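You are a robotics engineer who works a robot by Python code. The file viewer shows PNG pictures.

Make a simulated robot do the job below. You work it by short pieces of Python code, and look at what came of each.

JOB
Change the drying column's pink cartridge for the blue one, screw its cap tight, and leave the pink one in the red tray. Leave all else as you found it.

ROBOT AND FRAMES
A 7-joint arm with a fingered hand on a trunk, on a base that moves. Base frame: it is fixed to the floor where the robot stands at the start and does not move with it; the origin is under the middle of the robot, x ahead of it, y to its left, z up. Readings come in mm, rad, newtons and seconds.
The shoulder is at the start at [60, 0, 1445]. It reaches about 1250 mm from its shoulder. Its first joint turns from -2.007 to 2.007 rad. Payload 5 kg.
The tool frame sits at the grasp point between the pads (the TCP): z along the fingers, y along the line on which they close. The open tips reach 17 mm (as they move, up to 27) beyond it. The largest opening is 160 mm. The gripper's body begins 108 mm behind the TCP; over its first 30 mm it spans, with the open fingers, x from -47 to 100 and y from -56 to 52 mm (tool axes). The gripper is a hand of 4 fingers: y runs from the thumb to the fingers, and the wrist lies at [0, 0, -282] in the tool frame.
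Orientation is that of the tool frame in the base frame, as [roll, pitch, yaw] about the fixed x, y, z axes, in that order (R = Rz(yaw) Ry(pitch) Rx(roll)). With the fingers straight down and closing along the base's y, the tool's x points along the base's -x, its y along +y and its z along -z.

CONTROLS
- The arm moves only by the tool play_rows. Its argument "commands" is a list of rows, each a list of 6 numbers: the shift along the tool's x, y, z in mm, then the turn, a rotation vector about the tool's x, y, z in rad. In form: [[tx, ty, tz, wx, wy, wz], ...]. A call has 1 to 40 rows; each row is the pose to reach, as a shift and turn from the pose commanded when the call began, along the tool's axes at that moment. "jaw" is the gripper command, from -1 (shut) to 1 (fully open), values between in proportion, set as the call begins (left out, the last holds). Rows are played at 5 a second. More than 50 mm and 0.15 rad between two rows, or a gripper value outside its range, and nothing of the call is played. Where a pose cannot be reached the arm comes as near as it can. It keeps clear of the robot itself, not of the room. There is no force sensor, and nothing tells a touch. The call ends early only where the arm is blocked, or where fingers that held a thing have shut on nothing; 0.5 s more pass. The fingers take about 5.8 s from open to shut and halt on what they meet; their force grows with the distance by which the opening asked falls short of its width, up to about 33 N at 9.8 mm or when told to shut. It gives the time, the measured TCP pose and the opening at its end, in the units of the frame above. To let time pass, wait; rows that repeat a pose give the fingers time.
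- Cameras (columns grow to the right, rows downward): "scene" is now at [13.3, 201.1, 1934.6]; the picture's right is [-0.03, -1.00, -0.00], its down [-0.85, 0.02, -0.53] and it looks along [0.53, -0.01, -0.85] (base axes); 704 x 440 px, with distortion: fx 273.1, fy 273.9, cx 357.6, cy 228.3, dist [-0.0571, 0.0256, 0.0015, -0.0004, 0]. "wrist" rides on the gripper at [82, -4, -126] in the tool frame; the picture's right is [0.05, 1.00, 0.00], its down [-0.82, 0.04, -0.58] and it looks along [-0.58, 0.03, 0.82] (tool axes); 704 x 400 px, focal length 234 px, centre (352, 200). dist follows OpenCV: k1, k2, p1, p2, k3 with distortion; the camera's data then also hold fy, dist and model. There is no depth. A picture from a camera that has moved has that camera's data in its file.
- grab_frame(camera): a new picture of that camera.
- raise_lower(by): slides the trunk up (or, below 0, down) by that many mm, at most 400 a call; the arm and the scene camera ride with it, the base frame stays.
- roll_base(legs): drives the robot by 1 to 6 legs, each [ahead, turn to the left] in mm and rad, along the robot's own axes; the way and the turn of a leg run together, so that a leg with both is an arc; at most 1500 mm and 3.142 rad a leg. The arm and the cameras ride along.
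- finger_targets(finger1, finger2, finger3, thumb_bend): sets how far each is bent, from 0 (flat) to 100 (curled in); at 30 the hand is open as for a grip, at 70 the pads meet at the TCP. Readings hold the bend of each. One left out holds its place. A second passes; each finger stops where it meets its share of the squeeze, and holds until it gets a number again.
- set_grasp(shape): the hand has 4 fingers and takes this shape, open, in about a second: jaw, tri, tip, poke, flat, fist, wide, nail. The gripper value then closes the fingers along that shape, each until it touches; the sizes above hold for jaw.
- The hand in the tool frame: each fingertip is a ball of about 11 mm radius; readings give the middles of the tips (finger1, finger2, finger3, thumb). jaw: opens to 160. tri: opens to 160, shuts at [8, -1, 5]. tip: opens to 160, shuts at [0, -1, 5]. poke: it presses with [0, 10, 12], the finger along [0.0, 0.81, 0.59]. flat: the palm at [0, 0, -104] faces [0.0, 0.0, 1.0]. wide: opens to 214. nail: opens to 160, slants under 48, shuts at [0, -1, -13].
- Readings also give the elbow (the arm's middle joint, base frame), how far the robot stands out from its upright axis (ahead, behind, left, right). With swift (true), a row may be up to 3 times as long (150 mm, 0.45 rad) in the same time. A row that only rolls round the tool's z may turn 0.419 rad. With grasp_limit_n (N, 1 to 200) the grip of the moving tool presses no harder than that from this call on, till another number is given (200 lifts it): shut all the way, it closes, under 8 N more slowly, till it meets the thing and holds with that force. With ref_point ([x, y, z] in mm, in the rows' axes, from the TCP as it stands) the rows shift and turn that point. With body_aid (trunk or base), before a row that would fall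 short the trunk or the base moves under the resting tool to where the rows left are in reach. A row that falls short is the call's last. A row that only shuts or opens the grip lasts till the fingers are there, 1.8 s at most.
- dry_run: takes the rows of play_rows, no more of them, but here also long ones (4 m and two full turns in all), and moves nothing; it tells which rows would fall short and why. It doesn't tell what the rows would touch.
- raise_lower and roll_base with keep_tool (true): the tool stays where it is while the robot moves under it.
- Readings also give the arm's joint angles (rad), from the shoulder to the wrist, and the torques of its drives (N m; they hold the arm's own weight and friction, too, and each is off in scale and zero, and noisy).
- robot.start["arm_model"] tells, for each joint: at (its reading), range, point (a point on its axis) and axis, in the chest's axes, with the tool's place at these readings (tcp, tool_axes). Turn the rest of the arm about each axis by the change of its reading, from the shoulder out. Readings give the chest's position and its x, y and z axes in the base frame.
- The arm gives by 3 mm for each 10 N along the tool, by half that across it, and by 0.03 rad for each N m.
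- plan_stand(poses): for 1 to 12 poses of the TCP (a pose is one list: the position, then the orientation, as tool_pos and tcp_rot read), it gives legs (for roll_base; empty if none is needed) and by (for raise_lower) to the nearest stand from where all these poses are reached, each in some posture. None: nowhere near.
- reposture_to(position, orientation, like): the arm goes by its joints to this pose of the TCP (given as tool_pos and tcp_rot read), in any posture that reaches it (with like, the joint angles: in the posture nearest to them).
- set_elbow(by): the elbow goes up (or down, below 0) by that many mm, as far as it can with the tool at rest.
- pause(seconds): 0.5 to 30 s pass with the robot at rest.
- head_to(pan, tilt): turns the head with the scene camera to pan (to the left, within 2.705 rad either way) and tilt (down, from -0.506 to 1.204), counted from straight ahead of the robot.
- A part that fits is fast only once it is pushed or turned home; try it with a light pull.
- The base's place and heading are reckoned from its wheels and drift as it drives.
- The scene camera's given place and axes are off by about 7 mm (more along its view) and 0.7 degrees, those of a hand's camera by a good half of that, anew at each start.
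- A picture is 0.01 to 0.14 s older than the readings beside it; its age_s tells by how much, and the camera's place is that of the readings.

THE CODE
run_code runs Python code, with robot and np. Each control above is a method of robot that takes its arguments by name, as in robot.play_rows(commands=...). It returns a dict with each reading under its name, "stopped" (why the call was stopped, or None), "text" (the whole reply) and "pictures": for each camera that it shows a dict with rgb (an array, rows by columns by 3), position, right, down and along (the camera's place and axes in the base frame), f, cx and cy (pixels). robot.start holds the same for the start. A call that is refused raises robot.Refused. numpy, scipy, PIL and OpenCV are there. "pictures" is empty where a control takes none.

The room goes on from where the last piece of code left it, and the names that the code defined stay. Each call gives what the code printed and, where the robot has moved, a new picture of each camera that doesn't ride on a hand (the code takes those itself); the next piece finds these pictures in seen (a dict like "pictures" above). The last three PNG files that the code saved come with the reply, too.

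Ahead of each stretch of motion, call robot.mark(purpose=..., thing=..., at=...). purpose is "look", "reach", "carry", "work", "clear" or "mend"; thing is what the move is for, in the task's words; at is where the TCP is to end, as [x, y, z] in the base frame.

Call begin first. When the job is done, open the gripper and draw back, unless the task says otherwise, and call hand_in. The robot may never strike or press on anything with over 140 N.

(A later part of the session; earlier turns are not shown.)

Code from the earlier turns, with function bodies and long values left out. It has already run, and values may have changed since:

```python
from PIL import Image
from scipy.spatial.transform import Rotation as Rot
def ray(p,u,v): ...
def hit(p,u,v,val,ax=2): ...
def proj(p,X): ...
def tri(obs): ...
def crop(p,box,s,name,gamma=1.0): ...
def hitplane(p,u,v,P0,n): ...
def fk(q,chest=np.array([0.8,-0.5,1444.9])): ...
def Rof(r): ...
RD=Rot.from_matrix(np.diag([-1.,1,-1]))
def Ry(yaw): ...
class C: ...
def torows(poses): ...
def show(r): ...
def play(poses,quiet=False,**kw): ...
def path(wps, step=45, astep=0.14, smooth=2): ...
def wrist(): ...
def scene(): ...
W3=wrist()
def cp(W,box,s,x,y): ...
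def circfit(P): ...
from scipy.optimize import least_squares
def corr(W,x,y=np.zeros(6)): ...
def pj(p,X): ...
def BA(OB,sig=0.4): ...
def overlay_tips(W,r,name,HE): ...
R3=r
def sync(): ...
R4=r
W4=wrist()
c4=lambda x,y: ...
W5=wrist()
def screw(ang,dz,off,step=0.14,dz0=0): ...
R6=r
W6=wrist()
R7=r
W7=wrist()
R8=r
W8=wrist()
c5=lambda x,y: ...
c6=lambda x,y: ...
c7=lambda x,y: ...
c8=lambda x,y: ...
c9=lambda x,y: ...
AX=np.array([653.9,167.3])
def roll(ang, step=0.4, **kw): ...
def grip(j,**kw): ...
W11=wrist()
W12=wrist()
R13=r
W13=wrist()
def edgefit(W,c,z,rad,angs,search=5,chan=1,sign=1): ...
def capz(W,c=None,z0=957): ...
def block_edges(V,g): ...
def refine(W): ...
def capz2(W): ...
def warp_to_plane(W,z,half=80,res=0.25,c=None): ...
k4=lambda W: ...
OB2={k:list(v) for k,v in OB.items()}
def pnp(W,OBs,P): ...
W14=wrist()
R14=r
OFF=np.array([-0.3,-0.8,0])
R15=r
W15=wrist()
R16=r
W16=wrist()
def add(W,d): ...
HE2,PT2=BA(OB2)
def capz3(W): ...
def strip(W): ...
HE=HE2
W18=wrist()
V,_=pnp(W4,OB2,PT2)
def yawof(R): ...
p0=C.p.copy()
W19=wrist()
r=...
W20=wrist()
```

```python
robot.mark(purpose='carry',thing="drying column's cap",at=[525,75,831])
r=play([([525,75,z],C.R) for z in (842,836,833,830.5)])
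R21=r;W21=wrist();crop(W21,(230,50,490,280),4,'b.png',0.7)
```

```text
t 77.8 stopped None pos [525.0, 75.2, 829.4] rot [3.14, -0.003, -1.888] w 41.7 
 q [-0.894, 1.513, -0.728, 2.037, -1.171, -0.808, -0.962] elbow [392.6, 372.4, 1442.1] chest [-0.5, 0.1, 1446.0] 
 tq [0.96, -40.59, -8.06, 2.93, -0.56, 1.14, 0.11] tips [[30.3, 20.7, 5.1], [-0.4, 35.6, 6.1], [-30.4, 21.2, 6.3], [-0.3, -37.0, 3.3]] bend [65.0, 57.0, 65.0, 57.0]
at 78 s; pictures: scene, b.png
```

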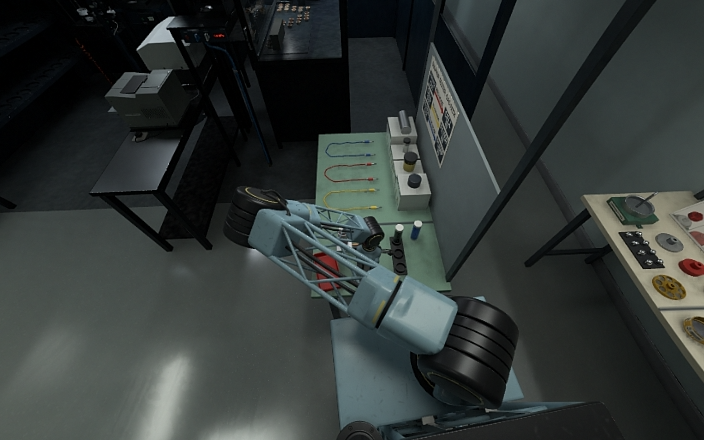

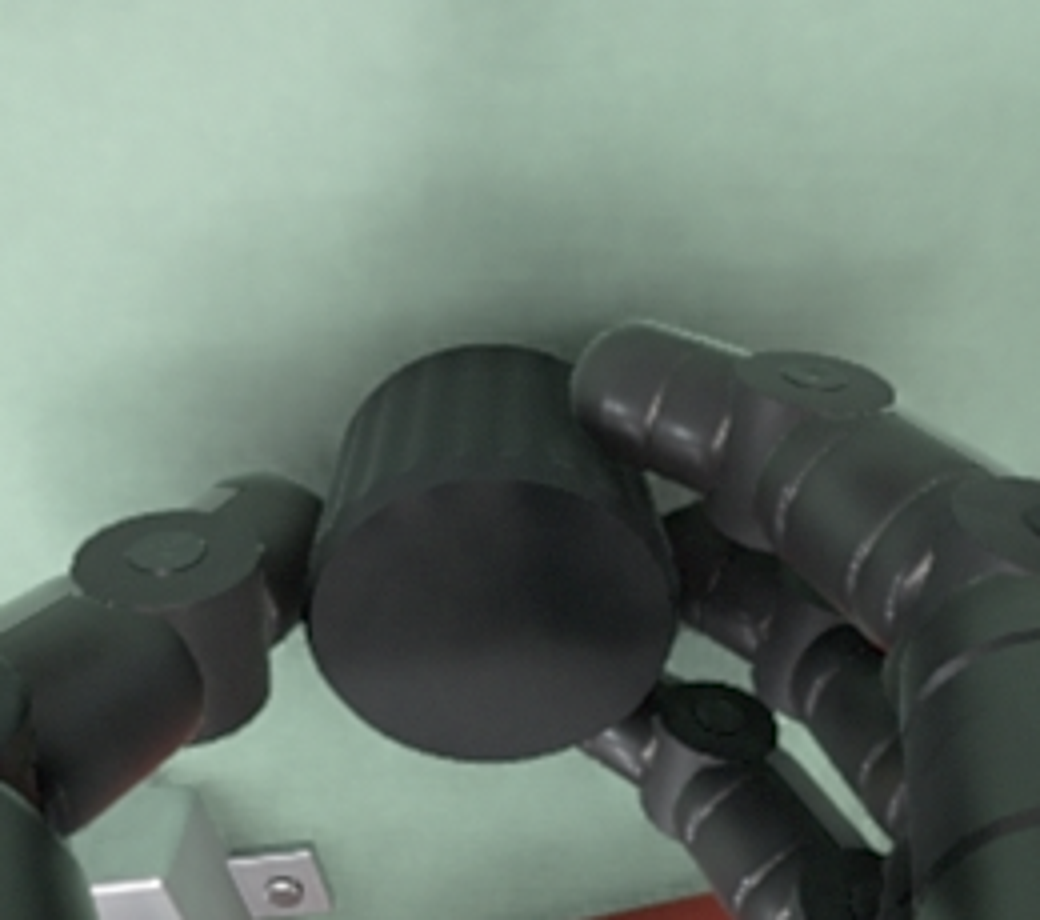

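```python
r=play([([525,75,z],C.R) for z in (829,827.5)])
R21=r
```

```text
t 78.6 stopped None pos [524.6, 75.2, 827.2] rot [3.14, -0.001, -1.888] w 41.7 
 q [-0.892, 1.517, -0.726, 2.035, -1.168, -0.808, -0.963] elbow [395.4, 372.7, 1437.5] chest [-0.7, 0.0, 1446.1] 
 tq [2.17, -40.02, -7.66, 3.01, -0.41, 0.77, 0.05] tips [[30.3, 20.7, 5.1], [-0.4, 35.6, 6.1], [-30.4, 21.2, 6.3], [-0.3, -37.0, 3.3]] bend [65.0, 57.0, 65.0, 57.0]
at 79 s; pictures: scene
```

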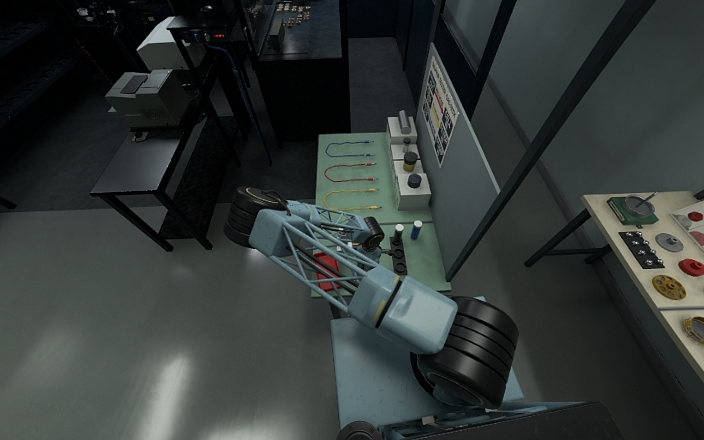

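```python
r=play([([525,75,825],C.R)])
R21=r;W21=wrist()
```

```text
t 78.9 stopped None pos [524.6, 75.2, 826.9] rot [3.139, -0.001, -1.888] w 41.7 
 q [-0.89, 1.518, -0.726, 2.033, -1.168, -0.808, -0.963] elbow [398.0, 371.3, 1439.4] chest [0.1, 0.4, 1445.6] 
 tq [1.79, -37.27, -6.89, 2.8, -0.47, 0.87, 0.12] tips [[30.3, 20.7, 5.1], [-0.4, 35.6, 6.1], [-30.4, 21.2, 6.3], [-0.3, -37.0, 3.3]] bend [65.0, 57.0, 65.0, 57.0]
at 79 s; pictures: scene
```

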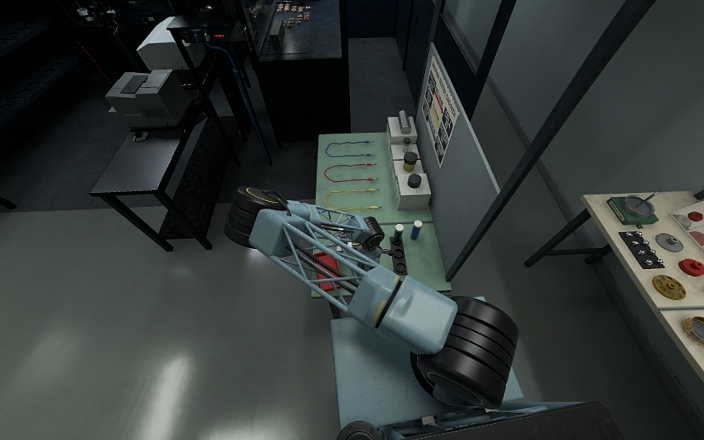

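```python
CAPXY=np.array([524.7,75.2]);print(yawof(C.R))
robot.mark(purpose='clear',thing="drying column's cap",at=[525,75,880])
r=grip(-0.12);W22=wrist()
if r['grip_width']>62:
    robot.mark(purpose='reach',thing="pink cartridge",at=[654,167,1000])
    r=play(path([([525,75,890],C.R),([545,89,1005],Ry(0.7)),([654,167,1000],Ry(0.2))],step=42))
R23=r;W23=wrist();crop(W23,(0,0,704,400),2,'c.png',0.8);crop(W23,(300,60,410,190),9,'a.png',1.3)
```

```text
1.2500000000000009
t 80.6 stopped None pos [524.3, 74.6, 825.6] rot [3.14, -0.003, -1.888] w 72.3 
 q [-0.892, 1.522, -0.724, 2.032, -1.162, -0.806, -0.963] elbow [393.7, 371.2, 1440.6] chest [0.4, 0.4, 1445.5] 
 tq [1.75, -39.64, -8.33, 2.58, -0.42, 0.69, 0.13] tips [[29.7, 46.0, 6.1], [0.6, 47.5, 5.2], [-30.1, 46.5, 5.6], [0.1, -49.0, 3.5]] bend [52.0, 52.0, 52.0, 52.0]
t 82.9 stopped None pos [653.4, 164.3, 998.7] rot [-3.14, -0.006, -2.941] w 71.4 
 q [-0.956, 1.253, -0.908, 1.874, -1.74, -0.862, 0.628] elbow [365.0, 374.0, 1576.3] chest [0.2, -0.9, 1444.7] 
 tq [1.5, -45.38, -10.71, -2.79, -0.39, 0.74, 0.1] tips [[29.7, 46.0, 6.1], [0.1, 45.6, 6.0], [-30.1, 46.5, 5.6], [0.1, -49.0, 3.5]] bend [52.0, 52.0, 52.0, 52.0]
at 83 s; pictures: scene, c.png, a.png
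```

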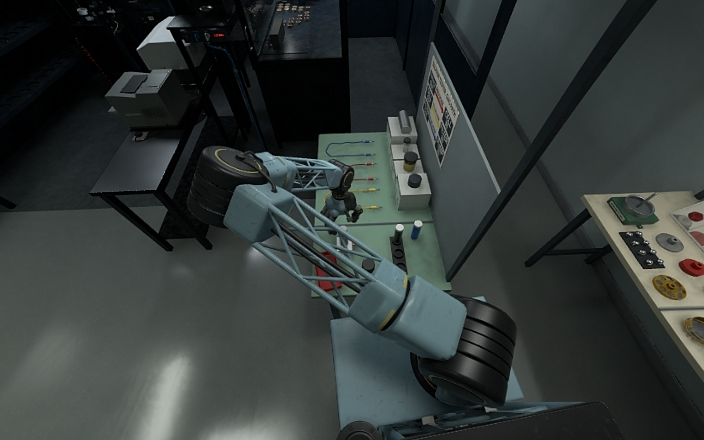

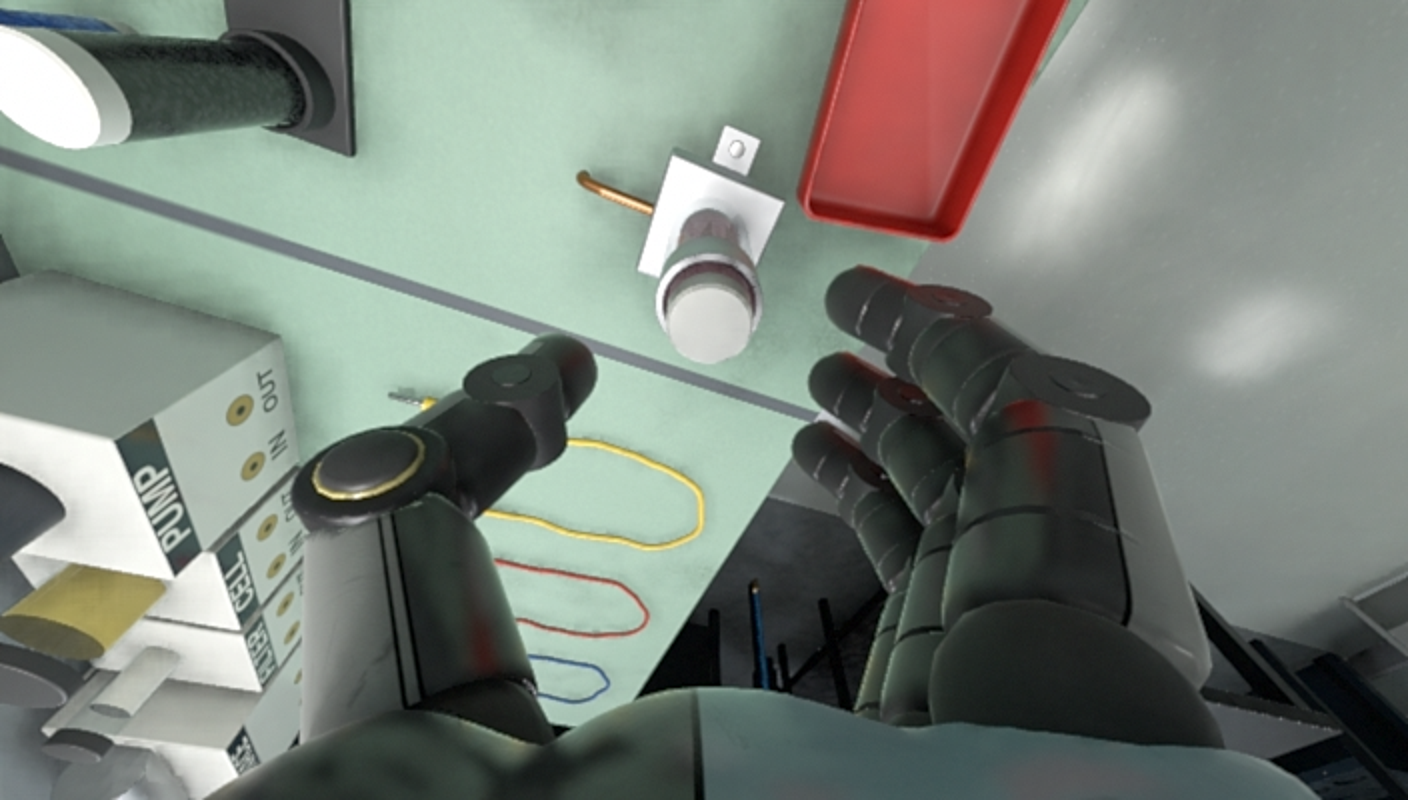

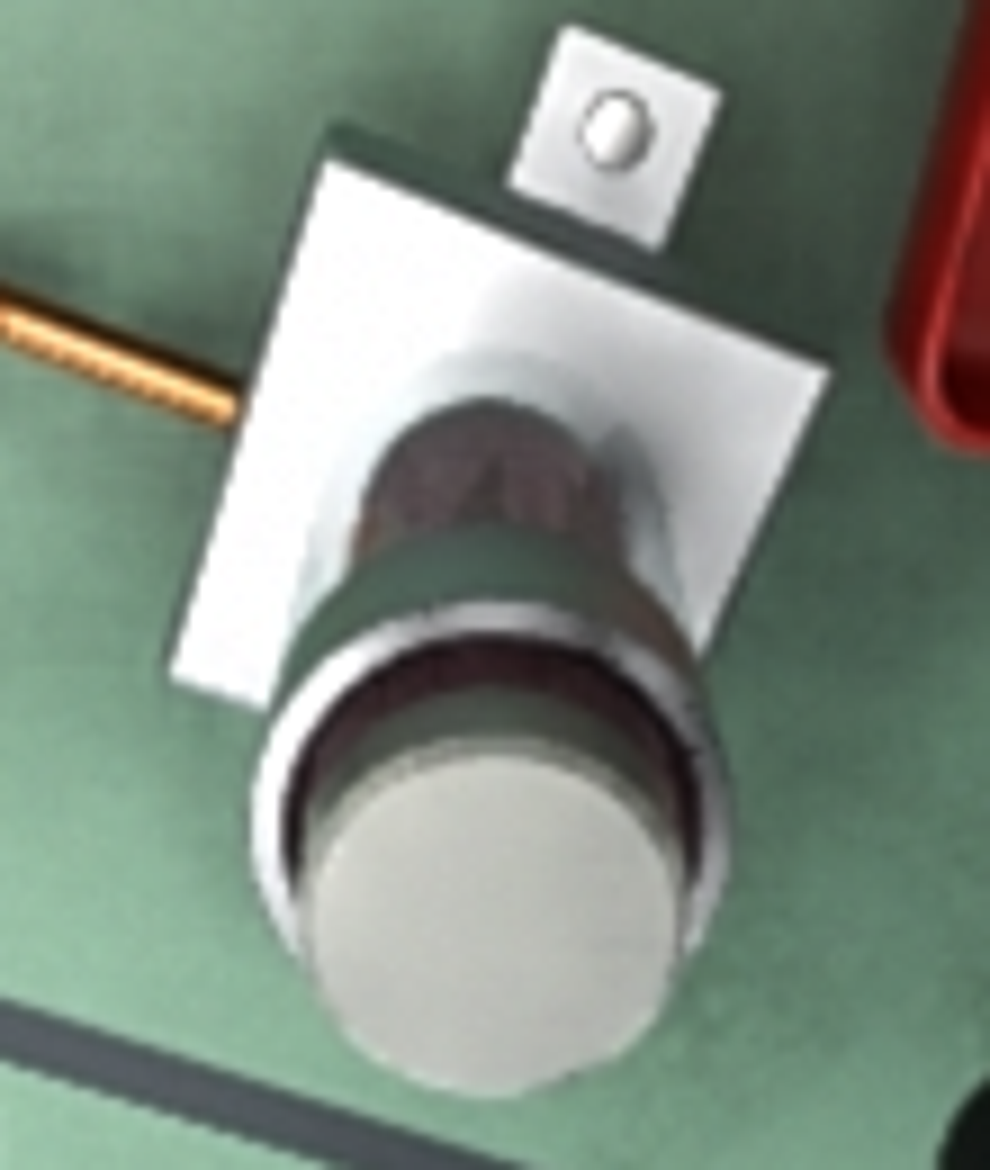

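```python
c=lambda x,y:cp(W23,(300,60),9,x,y)
OB2['boltnear'].append(c(616,131));OB2['blockD'].append(c(327,158));OB2['blockA'].append(c(832,372));OB2['blockC'].append(c(168,679))
V,y=pnp(W23,OB2,PT2);print(y)
top=[(495,755),(360,810),(308,930),(350,1040),(490,1100),(620,1050),(680,930),(630,810)]
rimo=[(492,600),(330,665),(252,810),(290,950),(700,940),(733,820),(660,675)]
rimi=[(492,634),(350,690),(285,820),(700,830),(640,695)]
for nm,pts,zs in (('top',top,(944,948,952)),('rim out',rimo,(918,922,926)),('rim in',rimi,(918,922,926))):
    for z in zs: print(nm,z,circfit([hit(V,*c(*a)[1:],z) for a in pts]))
V4=corr(W4,HE);V3=corr(W3,HE)
print('tray corners',tri([(V3,130+118/6,112/6),(V4,196/2,203/2)]),tri([(V3,130+425/6,632/6),(V4,360/2,352/2)]),tri([(V3,130+1148/6,412/6),(V4,609/2,192/2),(corr(W6,HE),808/2,201/2),(V,802/2,212/2)]),tri([(corr(W6,HE),1012/2,165/2),(V,955/2,239/2),(corr(W20,HE),667/2,689/2)]))
print('floor corner',tri([(V3,130+232/6,158/6),(V4,249/2,197/2)]),tri([(V3,130+485/6,592/6),(V4,384/2,328/2)]),tri([(corr(W6,HE),982/2,147/2),(corr(W20,HE),668/2,643/2)]))
```

```text
[-0.149 -0.114 -0.113 -0.     0.001  0.   ]
top 944 (array([657.623, 168.204]), np.float64(17.52931377967933), np.float64(0.15437909660589252))
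top 948 (array([655.742, 167.651]), np.float64(17.138372419769304), np.float64(0.1509361110602737))
top 952 (array([653.86 , 167.099]), np.float64(16.747431059887923), np.float64(0.14749312551464644))
rim out 918 (array([659.574, 168.813]), np.float64(24.980373831542114), np.float64(0.2647244516812298))
rim out 922 (array([657.893, 168.318]), np.float64(24.493794319196237), np.float64(0.259568023860063))
rim out 926 (array([656.212, 167.824]), np.float64(24.00721480683539), np.float64(0.25441159603889274))
rim in 918 (array([659.277, 168.786]), np.float64(21.583962950468994), np.float64(0.10777975701728633))
rim in 922 (array([657.601, 168.292]), np.float64(21.16354033237873), np.float64(0.10568037203747405))
rim in 926 (array([655.926, 167.798]), np.float64(20.74311771429343), np.float64(0.10358098705766514))
tray corners (array([447.633, 298.353, 832.433]), [0.7, 0.7]) (array([454.396, 204.963, 832.321]), [1.0, 1.0]) (array([625.168, 220.063, 822.125]), [2.6, 1.9, 2.5, 0.9]) (array([615.725, 317.414, 825.156]), [0.8, 0.8, 0.1])
floor corner (array([447.831, 293.386, 805.199]), [0.7, 0.7]) (array([459.098, 207.81 , 810.439]), [0.7, 0.7]) (array([614.494, 316.789, 794.475]), [2.1, 2.1])
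at 83 s; pictures: none, as the robot has not moved
```

```python
def halfsync(k=0.5): C.p=C.p+k*(np.array(C.last['tool_pos'])-C.p)
halfsync()
G=np.array([0,-1.2,0])
robot.mark(purpose='reach',thing="pink cartridge",at=[654,168,949])
tgt=np.r_[AX,949]-C.R.apply(G);print(tgt)
r=play(path([(tgt+[0,0,15],C.R)],step=20)+[(tgt+[0,0,5],C.R),(tgt,C.R)],jaw=-0.35)
R24=r;W24=wrist();crop(W24,(260,70,460,260),6,'a.png',1.0)
```

```text
[653.662 168.476 949.   ]
t 84.1 stopped None pos [652.8, 169.3, 949.3] rot [-3.141, -0.001, -2.938] w 49.9 
 q [-0.935, 1.321, -0.859, 1.836, -1.67, -0.829, 0.6] elbow [379.3, 377.8, 1541.2] chest [-0.3, 1.3, 1444.8] 
 tq [0.89, -44.96, -11.06, -2.06, -0.33, 1.02, -0.01] tips [[29.6, 35.2, 6.0], [-0.1, 35.1, 6.7], [-30.5, 34.9, 5.8], [0.1, -36.6, 3.3]] bend [58.0, 58.0, 58.0, 58.0]
at 84 s; pictures: scene, a.png
```

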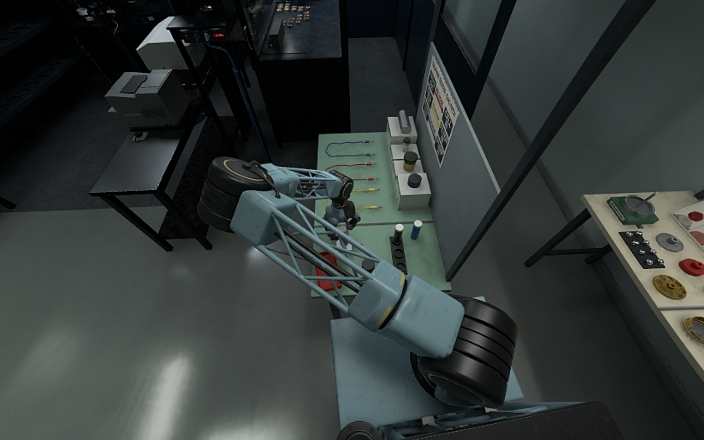

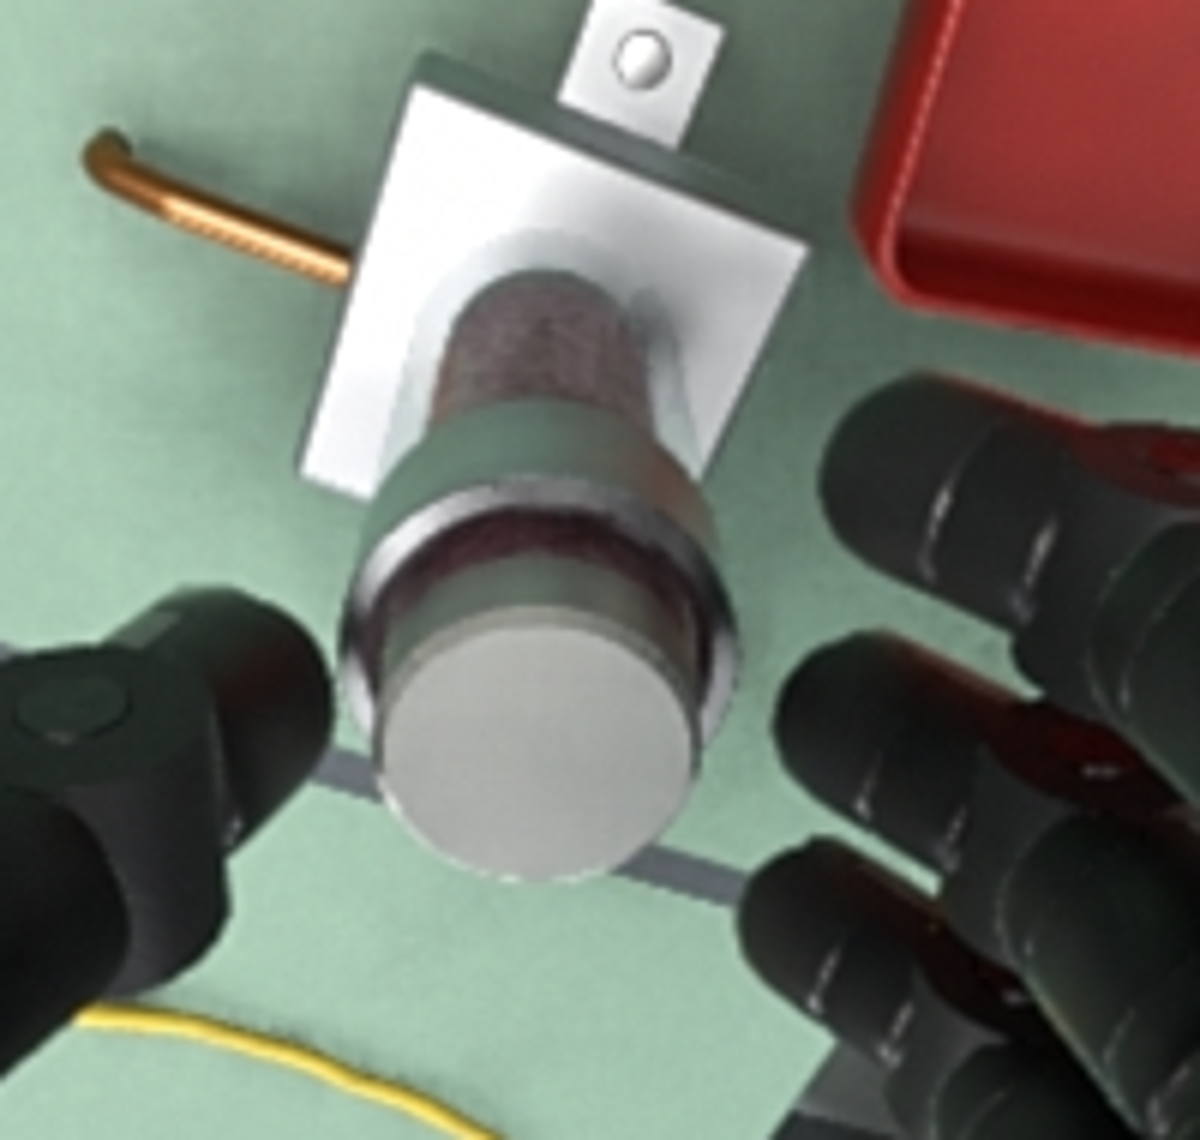

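```python
c=lambda x,y:cp(W24,(260,70),6,x,y)
OB2['boltnear'].append(c(642,61));OB2['blockD'].append(c(415,84));OB2['blockA'].append(c(809,249));OB2['blockC'].append(c(298,473))
V24,y=pnp(W24,OB2,PT2);print(y)
top2=[(540,620),(430,660),(378,760),(420,845),(530,885),(640,850),(698,750),(660,670)]
rimo2=[(540,475),(410,525),(338,660),(365,745),(715,745),(741,660),(680,535)]
for z in (946,949,952): print(z,circfit([hit(V24,*c(*a)[1:],z) for a in top2]),circfit([hit(V,*cp(W23,(300,60),9,*a)[1:],z) for a in top]))
for z in (926,930,934): print(z,circfit([hit(V24,*c(*a)[1:],z) for a in rimo2]))
```

```text
[-0.278  0.532  0.356  0.001  0.     0.003]
946 (array([657.613, 168.052]), np.float64(17.74133463748315), np.float64(0.2533285380472583)) (array([656.682, 167.928]), np.float64(17.33384309973702), np.float64(0.15265760383307855))
949 (array([655.623, 167.543]), np.float64(17.330668687765474), np.float64(0.24746463847096145)) (array([655.271, 167.513]), np.float64(17.04063707980212), np.float64(0.15007536467387622))
952 (array([653.633, 167.034]), np.float64(16.920002738081443), np.float64(0.24160073889469302)) (array([653.86 , 167.099]), np.float64(16.747431059887923), np.float64(0.14749312551464644))
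926 (array([657.547, 168.281]), np.float64(24.863354283453443), np.float64(0.34742343199917625))
930 (array([655.25 , 167.687]), np.float64(24.198577075298573), np.float64(0.3381342919845942))
934 (array([652.953, 167.093]), np.float64(23.53379986714515), np.float64(0.32884515196996444))
at 84 s; pictures: none, as the robot has not moved
```

```python
robot.mark(purpose='reach',thing="pink cartridge",at=[654,168,949])
r=play([(C.p+[1.0,-0.7,0],C.R)],jaw=-1,grasp_limit_n=15,quiet=True)
r=grip(-1)
R25=r;W25=wrist();crop(W25,(260,70,460,260),6,'a.png',1.0)
```

```text
t 85.5 stopped None pos [655.1, 169.8, 949.8] rot [-3.141, 0.001, -2.94] w 28.0 
 q [-0.934, 1.321, -0.859, 1.834, -1.67, -0.829, 0.6] elbow [378.5, 374.3, 1538.6] chest [-0.4, 1.2, 1444.8] 
 tq [1.03, -44.1, -10.48, -1.87, -0.45, 0.79, 0.01] tips [[30.2, 18.8, 6.4], [0.0, 28.2, 8.0], [-30.5, 18.2, 6.0], [0.2, -31.1, 4.4]] bend [66.0, 61.0, 66.0, 61.0]
at 85 s; pictures: scene, a.png
```

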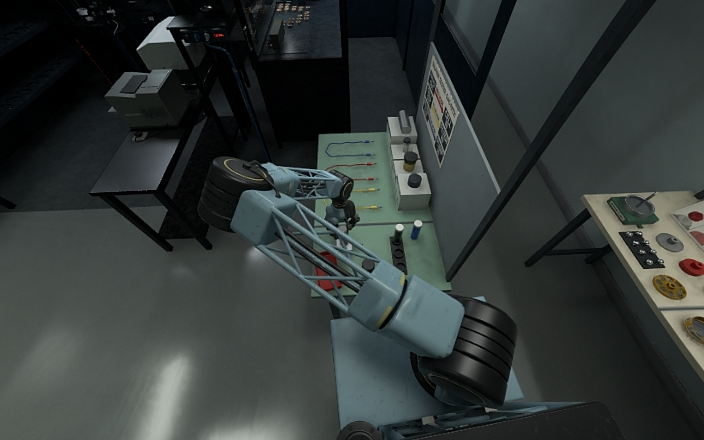

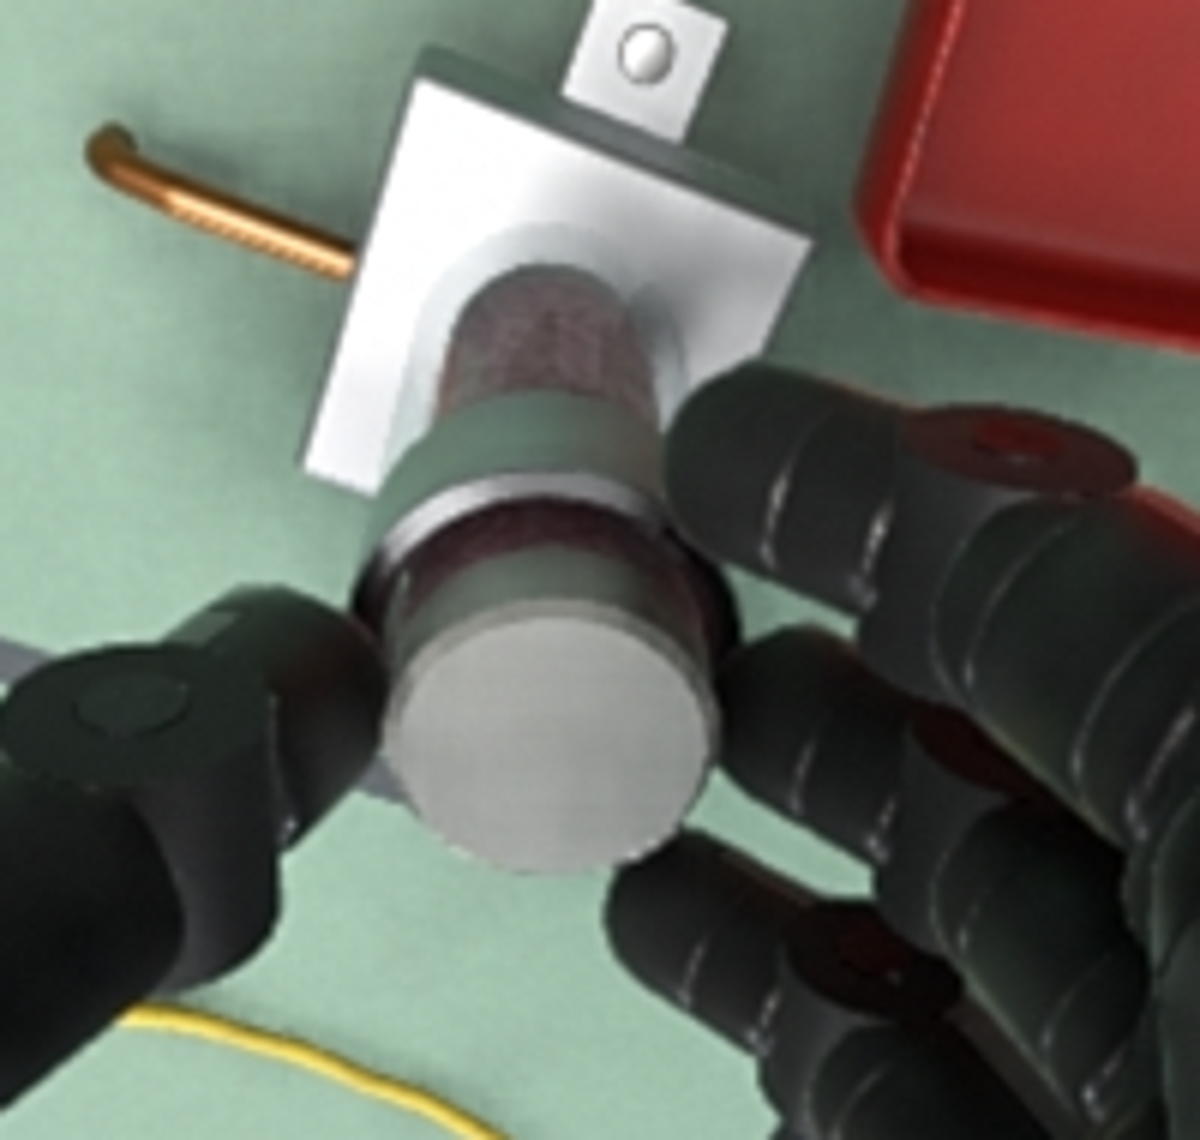

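```python
robot.mark(purpose='carry',thing="pink cartridge",at=[654,168,1078])
r=grip(-1)
p0=C.p.copy()
r=play([(p0+[0,0,dz],C.R) for dz in (3,9,18,30)])
R26=r;W26=wrist();crop(W26,(260,70,460,260),6,'a.png',1.0)
```

```text
t 86.2 stopped None pos [655.1, 169.8, 949.7] rot [-3.141, 0.001, -2.94] w 21.2 
 q [-0.934, 1.321, -0.859, 1.834, -1.67, -0.829, 0.599] elbow [378.5, 374.3, 1538.6] chest [-0.4, 1.3, 1444.8] 
 tq [2.41, -44.46, -9.61, -2.45, -0.53, 0.79, 0.16] tips [[30.2, 8.9, 7.4], [0.3, 27.0, 6.9], [-29.4, 7.8, 6.7], [0.2, -31.1, 4.4]] bend [71.0, 61.0, 71.0, 61.0]
t 87.5 stopped None pos [654.6, 169.2, 978.4] rot [3.14, 0.001, -2.938] w 19.2 
 q [-0.949, 1.279, -0.885, 1.859, -1.707, -0.846, 0.611] elbow [368.1, 373.9, 1562.7] chest [0.1, 1.1, 1444.7] 
 tq [-0.37, -46.43, -9.38, -2.65, -0.23, -0.15, 0.3] tips [[30.4, 3.9, 4.1], [0.3, 27.0, 6.9], [-30.0, 2.6, 3.5], [0.2, -27.5, 2.8]] bend [72.0, 62.0, 73.0, 62.0]
at 87 s; pictures: scene, a.png
```

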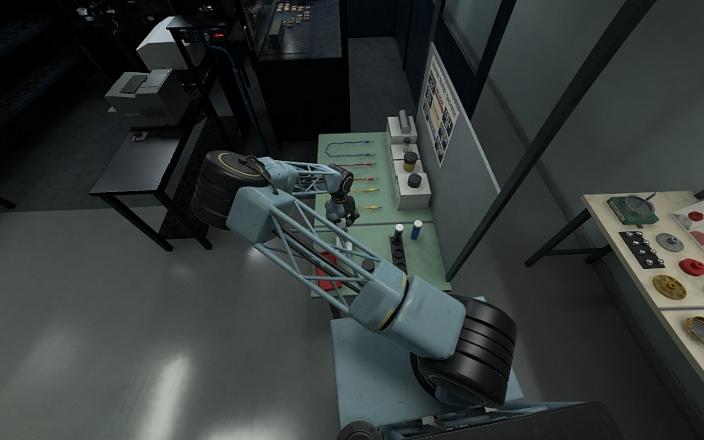

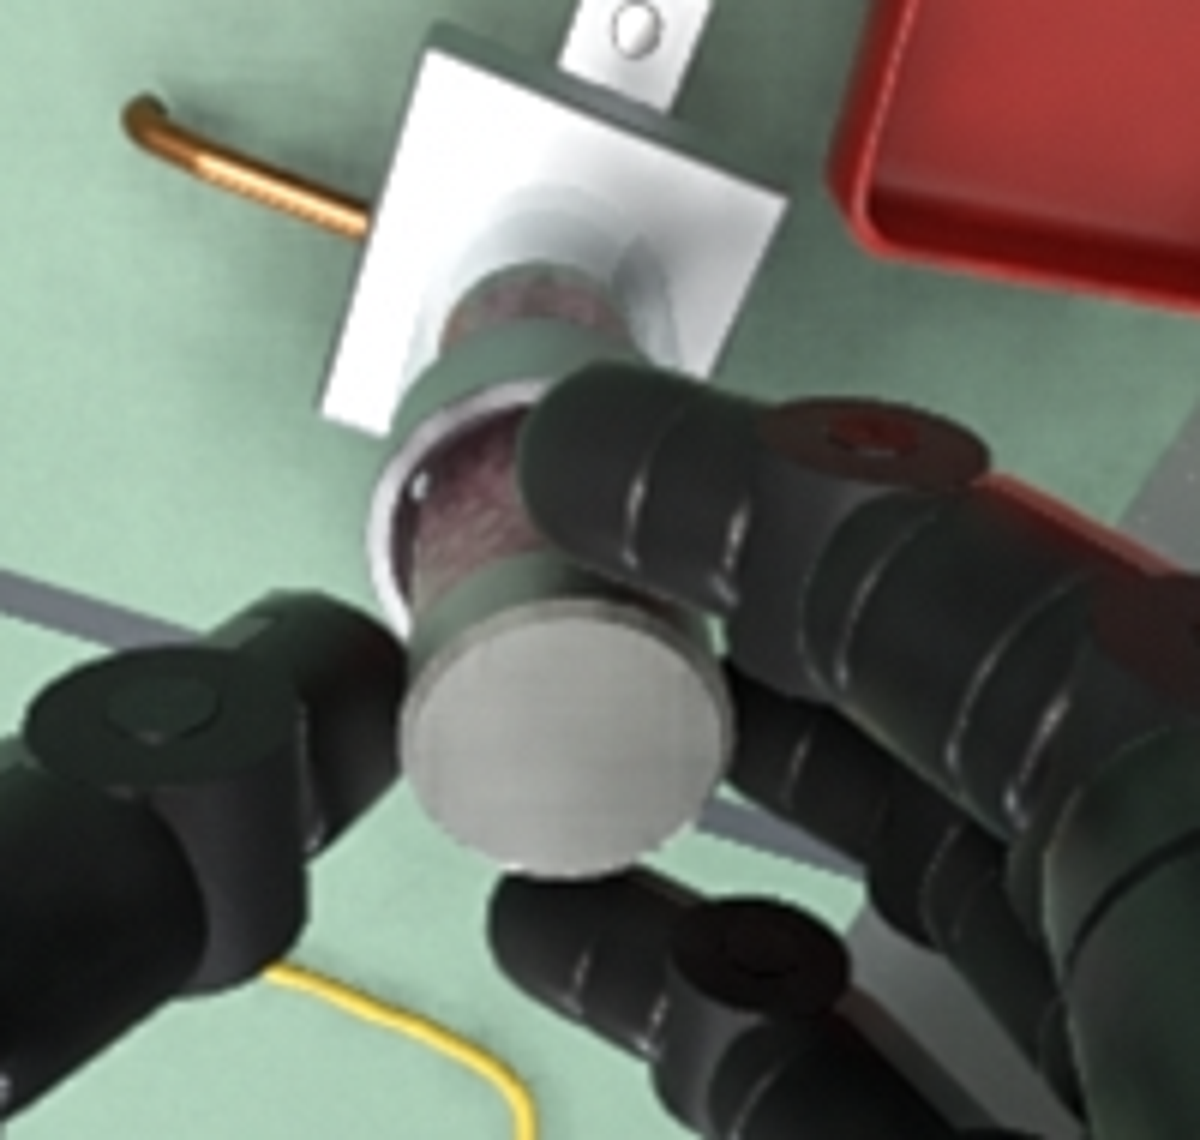

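```python
p0=C.p.copy()
r=play([(p0+[-0.4,-1.5,dz],C.R) for dz in (15,35,55,75,100)])
R27=r;W27=wrist();crop(W27,(260,40,460,230),6,'a.png',1.0)
```

```text
t 89.0 stopped None pos [653.8, 169.0, 1079.8] rot [3.139, 0.002, -2.937] w 16.6 
 q [-1.014, 1.148, -1.009, 1.92, -1.843, -0.93, 0.675] elbow [336.2, 376.9, 1626.4] chest [-0.2, 1.0, 1445.0] 
 tq [1.65, -42.13, -11.26, -4.48, -0.54, 0.69, 0.08] tips [[30.1, 1.0, 2.8], [-0.2, 28.6, 8.0], [-31.2, 1.7, 3.2], [0.0, -24.8, 3.1]] bend [73.0, 61.0, 74.0, 63.0]
at 89 s; pictures: scene, a.png
```

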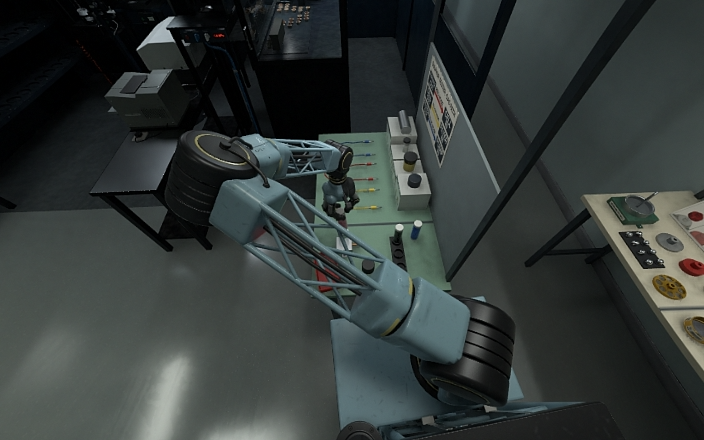

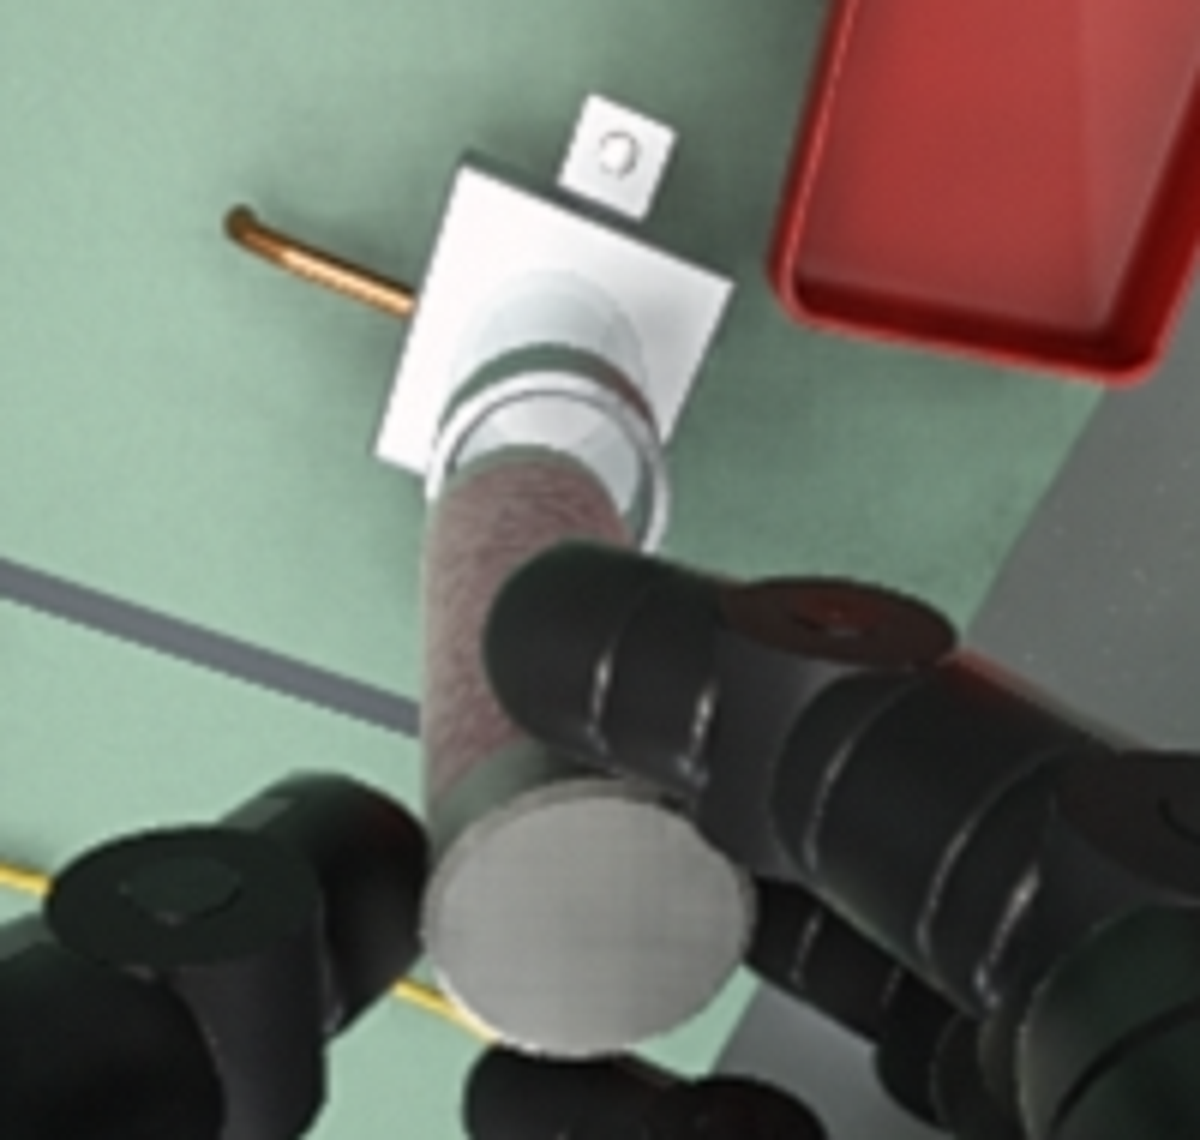

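```python
def toolcam(W,r):
    V=corr(W,HE);R=Rof(r).inv();T=dict(V)
    T['position']=R.apply(V['position']-np.array(r['tool_pos']))
    for k in ('right','down','along'):T[k]=R.apply(V[k])
    return T
TCs=[toolcam(W,rr) for W,rr in ((W3,R3),(W4,R4),(W6,R6),(W7,R7),(W8,R8),(W13,R13),(W14,R14),(W15,R15),(W16,R16),(W23,R23),(W24,R24),(W27,R27))]
TC=dict(TCs[0])
for k in ('position','right','down','along'): TC[k]=np.mean([t[k] for t in TCs],0)
print(TC['position'],np.std([t['position'] for t in TCs],0))
def fitcyl(top,side,bot,L=126,rt=16.8,rs=16.3,rb=16.5,ztop=None,V=None):
    V=V or TC
    def f(x):
        c=x[:3];a=np.array([x[3],x[4],1.]);a/=np.linalg.norm(a);res=[]
        for u,v in top: res.append(np.linalg.norm(hitplane(V,u,v,c,a)-c)-rt)
        for u,v in bot: res.append(np.linalg.norm(hitplane(V,u,v,c+a*L,a)-c-a*L)-rb)
        for u,v in side:
            o,d=ray(V,u,v);m=np.cross(d,a);res.append(abs((c-o)@m)/np.linalg.norm(m)-rs)
        if ztop is not None: res.append((x[2]-ztop)*0.5)
        return res
    s=least_squares(f,[0,0,-2,0,0],x_scale=[1,1,1,.01,.01]);x=s.x;a=np.array([x[3],x[4],1.]);a/=np.linalg.norm(a)
    print('top',x[:3],'axis',a,'bottom',x[:3]+a*L,'res',np.round(s.fun,1));return x[:3],a
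def pts(box,s,L): return [(box[0]+x/s,box[1]+y/s) for x,y in L]
print('reference, standing in the column:')
fitcyl(pts((260,70),6,[(540,606),(425,655),(378,760),(420,845),(530,885),(640,850),(699,750),(670,660)]),pts((260,70),6,[(438,380),(650,380)]),pts((260,70),6,[(545,268),(480,290),(610,295)]),ztop=-1)
print('now:')
ct,ca=fitcyl(pts((260,40),6,[(600,780),(480,815),(420,915),(460,1010),(570,1056),(690,1020),(757,915),(720,825)]),pts((260,40),6,[(427,530),(420,650),(420,760),(630,540)]),pts((260,40),6,[(525,445),(470,461),(445,490),(595,470)]),ztop=-1)
```

```text
[  85.101   -5.507 -125.263] [1.059 0.877 0.55 ]
reference, standing in the column:
top [ 2.614 -1.899 -3.605] axis [-0.005  0.001  1.   ] bottom [  1.931  -1.761 122.393] res [ 0.7 -0.3  0.1  0.8  0.7 -0.1 -0.1  0.7 -0.4  0.1 -0.1  1.4  1.7 -1.3]
now:
top [ 4.707  2.908 -4.447] axis [-0.017 -0.066  0.998] bottom [  2.567  -5.403 121.26 ] res [-0.1  0.2  0.3  0.1  0.4  0.5  1.   0.6 -0.4 -0.2 -0.4  0.6  0.7  1.5
  1.1  1.2 -1.7]
at 89 s; pictures: none, as the robot has not moved
```

```python
def upright(yaw,a):
    a=np.array(a,float);a/=np.linalg.norm(a)
    v=np.cross(a,[0,0,1.]);return Ry(yaw)*Rot.from_rotvec(v/np.linalg.norm(v)*np.arcsin(np.linalg.norm(v)))
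Rt=upright(-0.2,[-0.01,-0.067,1]);bot=np.array([0,-5.7,124])
tp=np.array([535,260,796.])-Rt.apply(bot);print(tp)
robot.mark(purpose='carry',thing="pink cartridge",at=[float(v) for v in tp])
r=play(path([([tp[0]+30,tp[1]-23,1072],Rt),(tp+[0,0,80],Rt),(tp+[0,0,25],Rt)],step=32)+[(tp+[0,0,14],Rt),(tp+[0,0,8],Rt)])
R28=r;W28=wrist();crop(W28,(260,40,460,230),6,'a.png',1.0);crop(W28,(0,0,704,400),2,'c.png',0.8)
```

```text
[535.697 257.204 920.097]
t 91.4 stopped None pos [536.0, 257.7, 928.3] rot [3.078, -0.01, 2.946] w 15.9 
 q [-1.147, 1.299, -0.78, 2.028, -1.414, -0.794, 0.913] elbow [291.3, 432.2, 1550.9] chest [-0.1, 1.3, 1445.2] 
 tq [0.89, -42.84, -8.43, -0.13, -0.15, 0.71, 0.13] tips [[30.1, 1.0, 2.8], [-0.2, 28.6, 8.0], [-30.2, 0.2, 3.1], [0.0, -24.8, 3.1]] bend [73.0, 61.0, 74.0, 63.0]
at 91 s; pictures: scene, a.png, c.png
```

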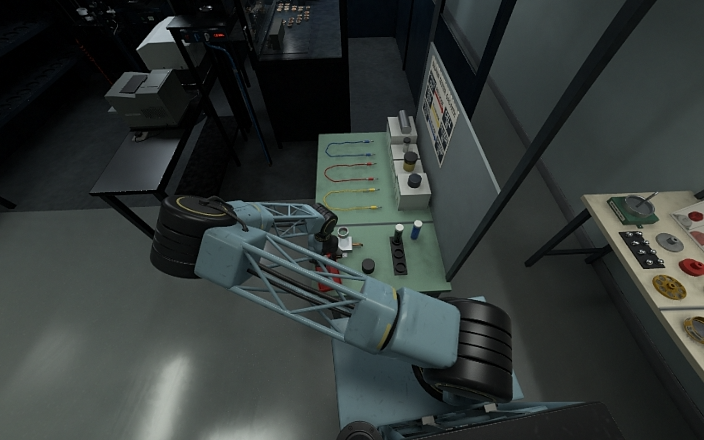

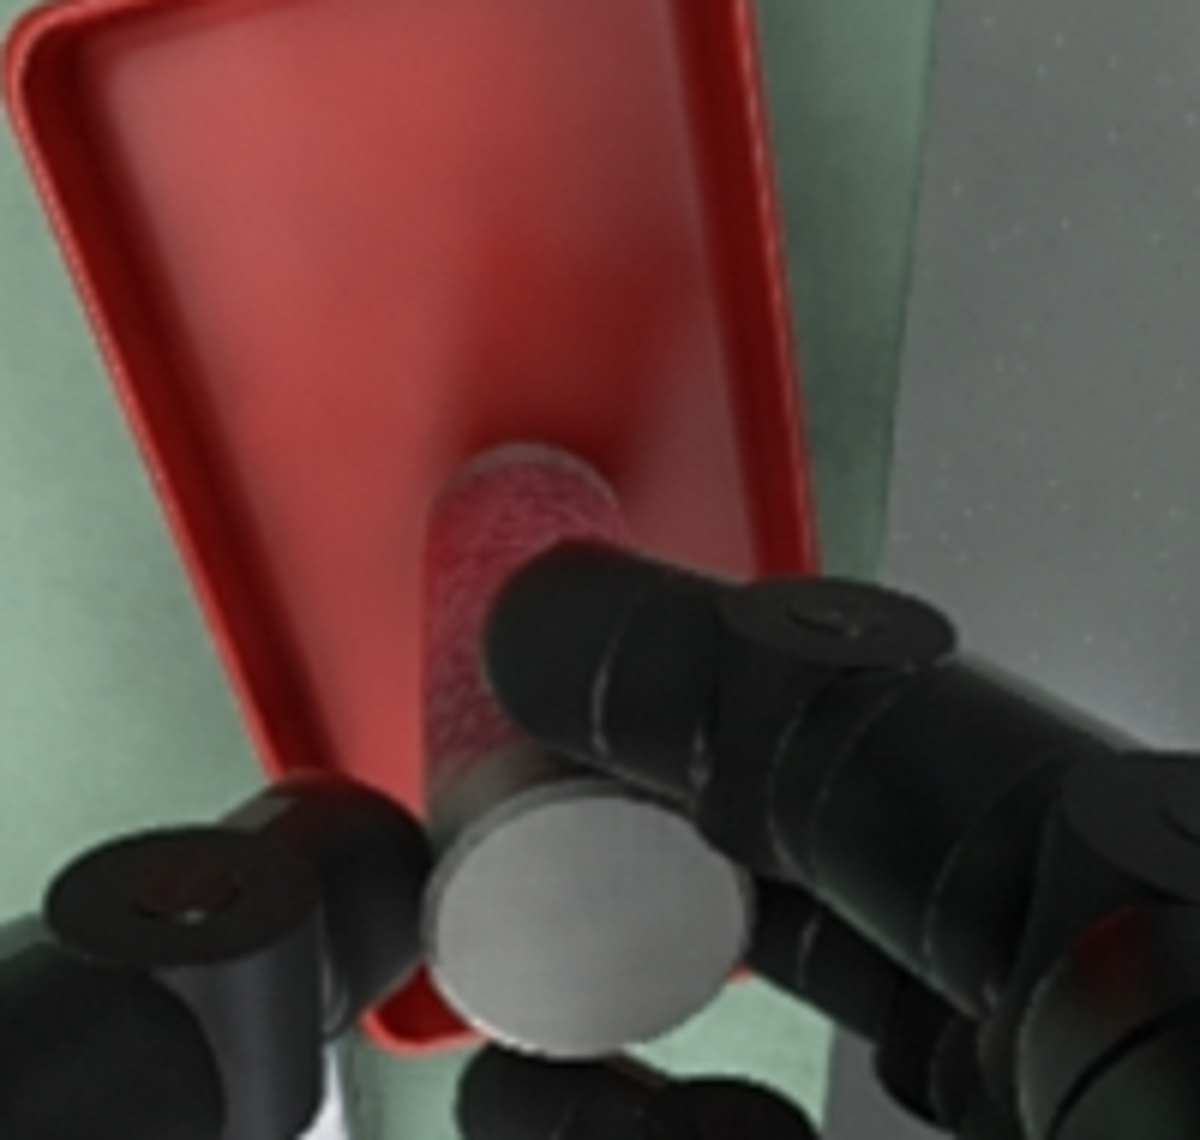

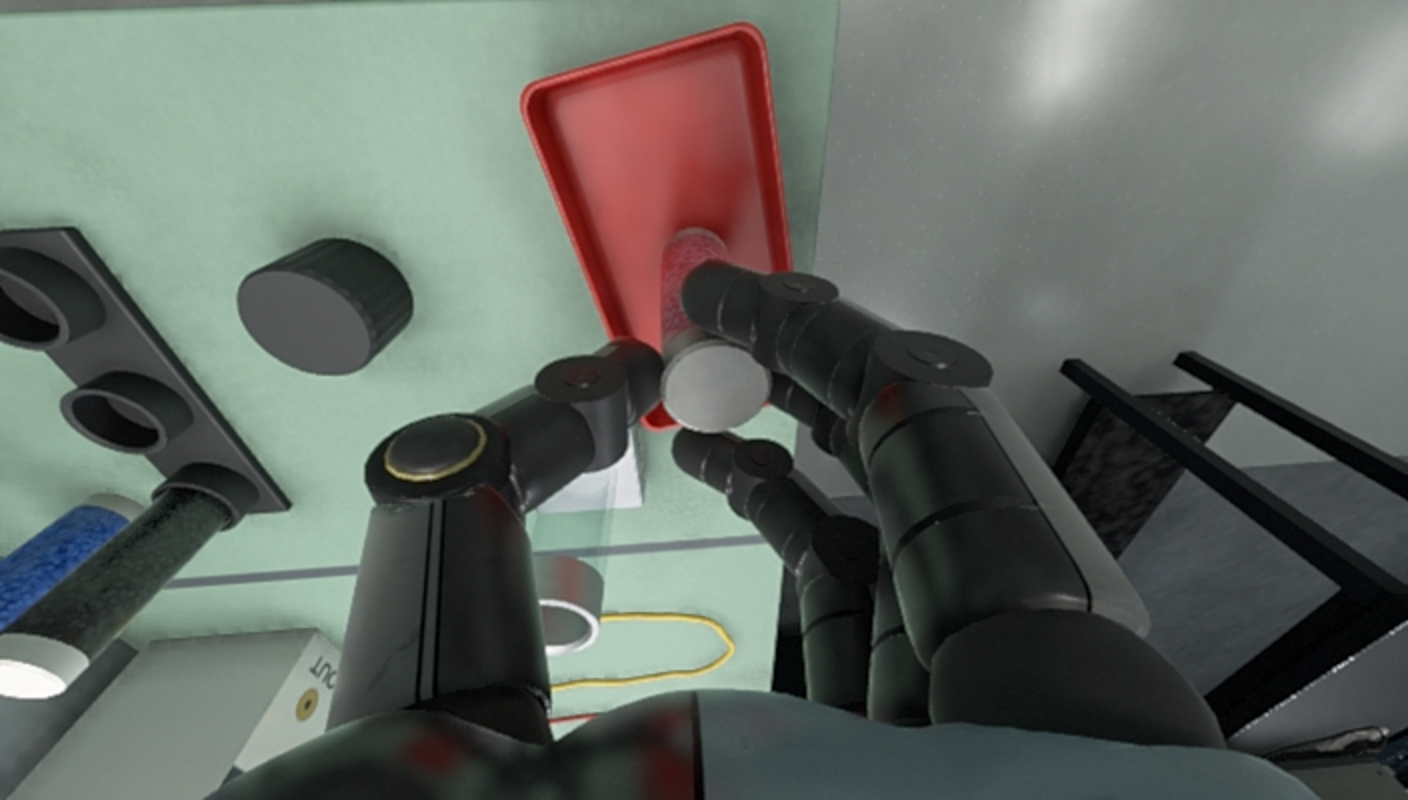

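```python
r=play([(tp+[0,0,dz],Rt) for dz in (4.5,1.5,-0.5)])
R29=r;W29=wrist();crop(W29,(260,40,460,230),6,'a.png',1.0)
```

```text
t 92.4 stopped None pos [536.7, 258.9, 924.6] rot [3.078, -0.008, 2.946] w 16.3 
 q [-1.145, 1.306, -0.773, 2.021, -1.407, -0.789, 0.911] elbow [289.5, 432.5, 1543.3] chest [-0.1, -0.5, 1444.2] 
 tq [2.64, -39.96, -6.79, -1.07, -0.09, 0.82, 0.01] tips [[29.7, -0.7, 3.8], [-0.2, 28.6, 8.0], [-30.2, 0.2, 3.1], [0.0, -24.8, 3.1]] bend [74.0, 61.0, 74.0, 63.0]
at 92 s; pictures: scene, a.png
```

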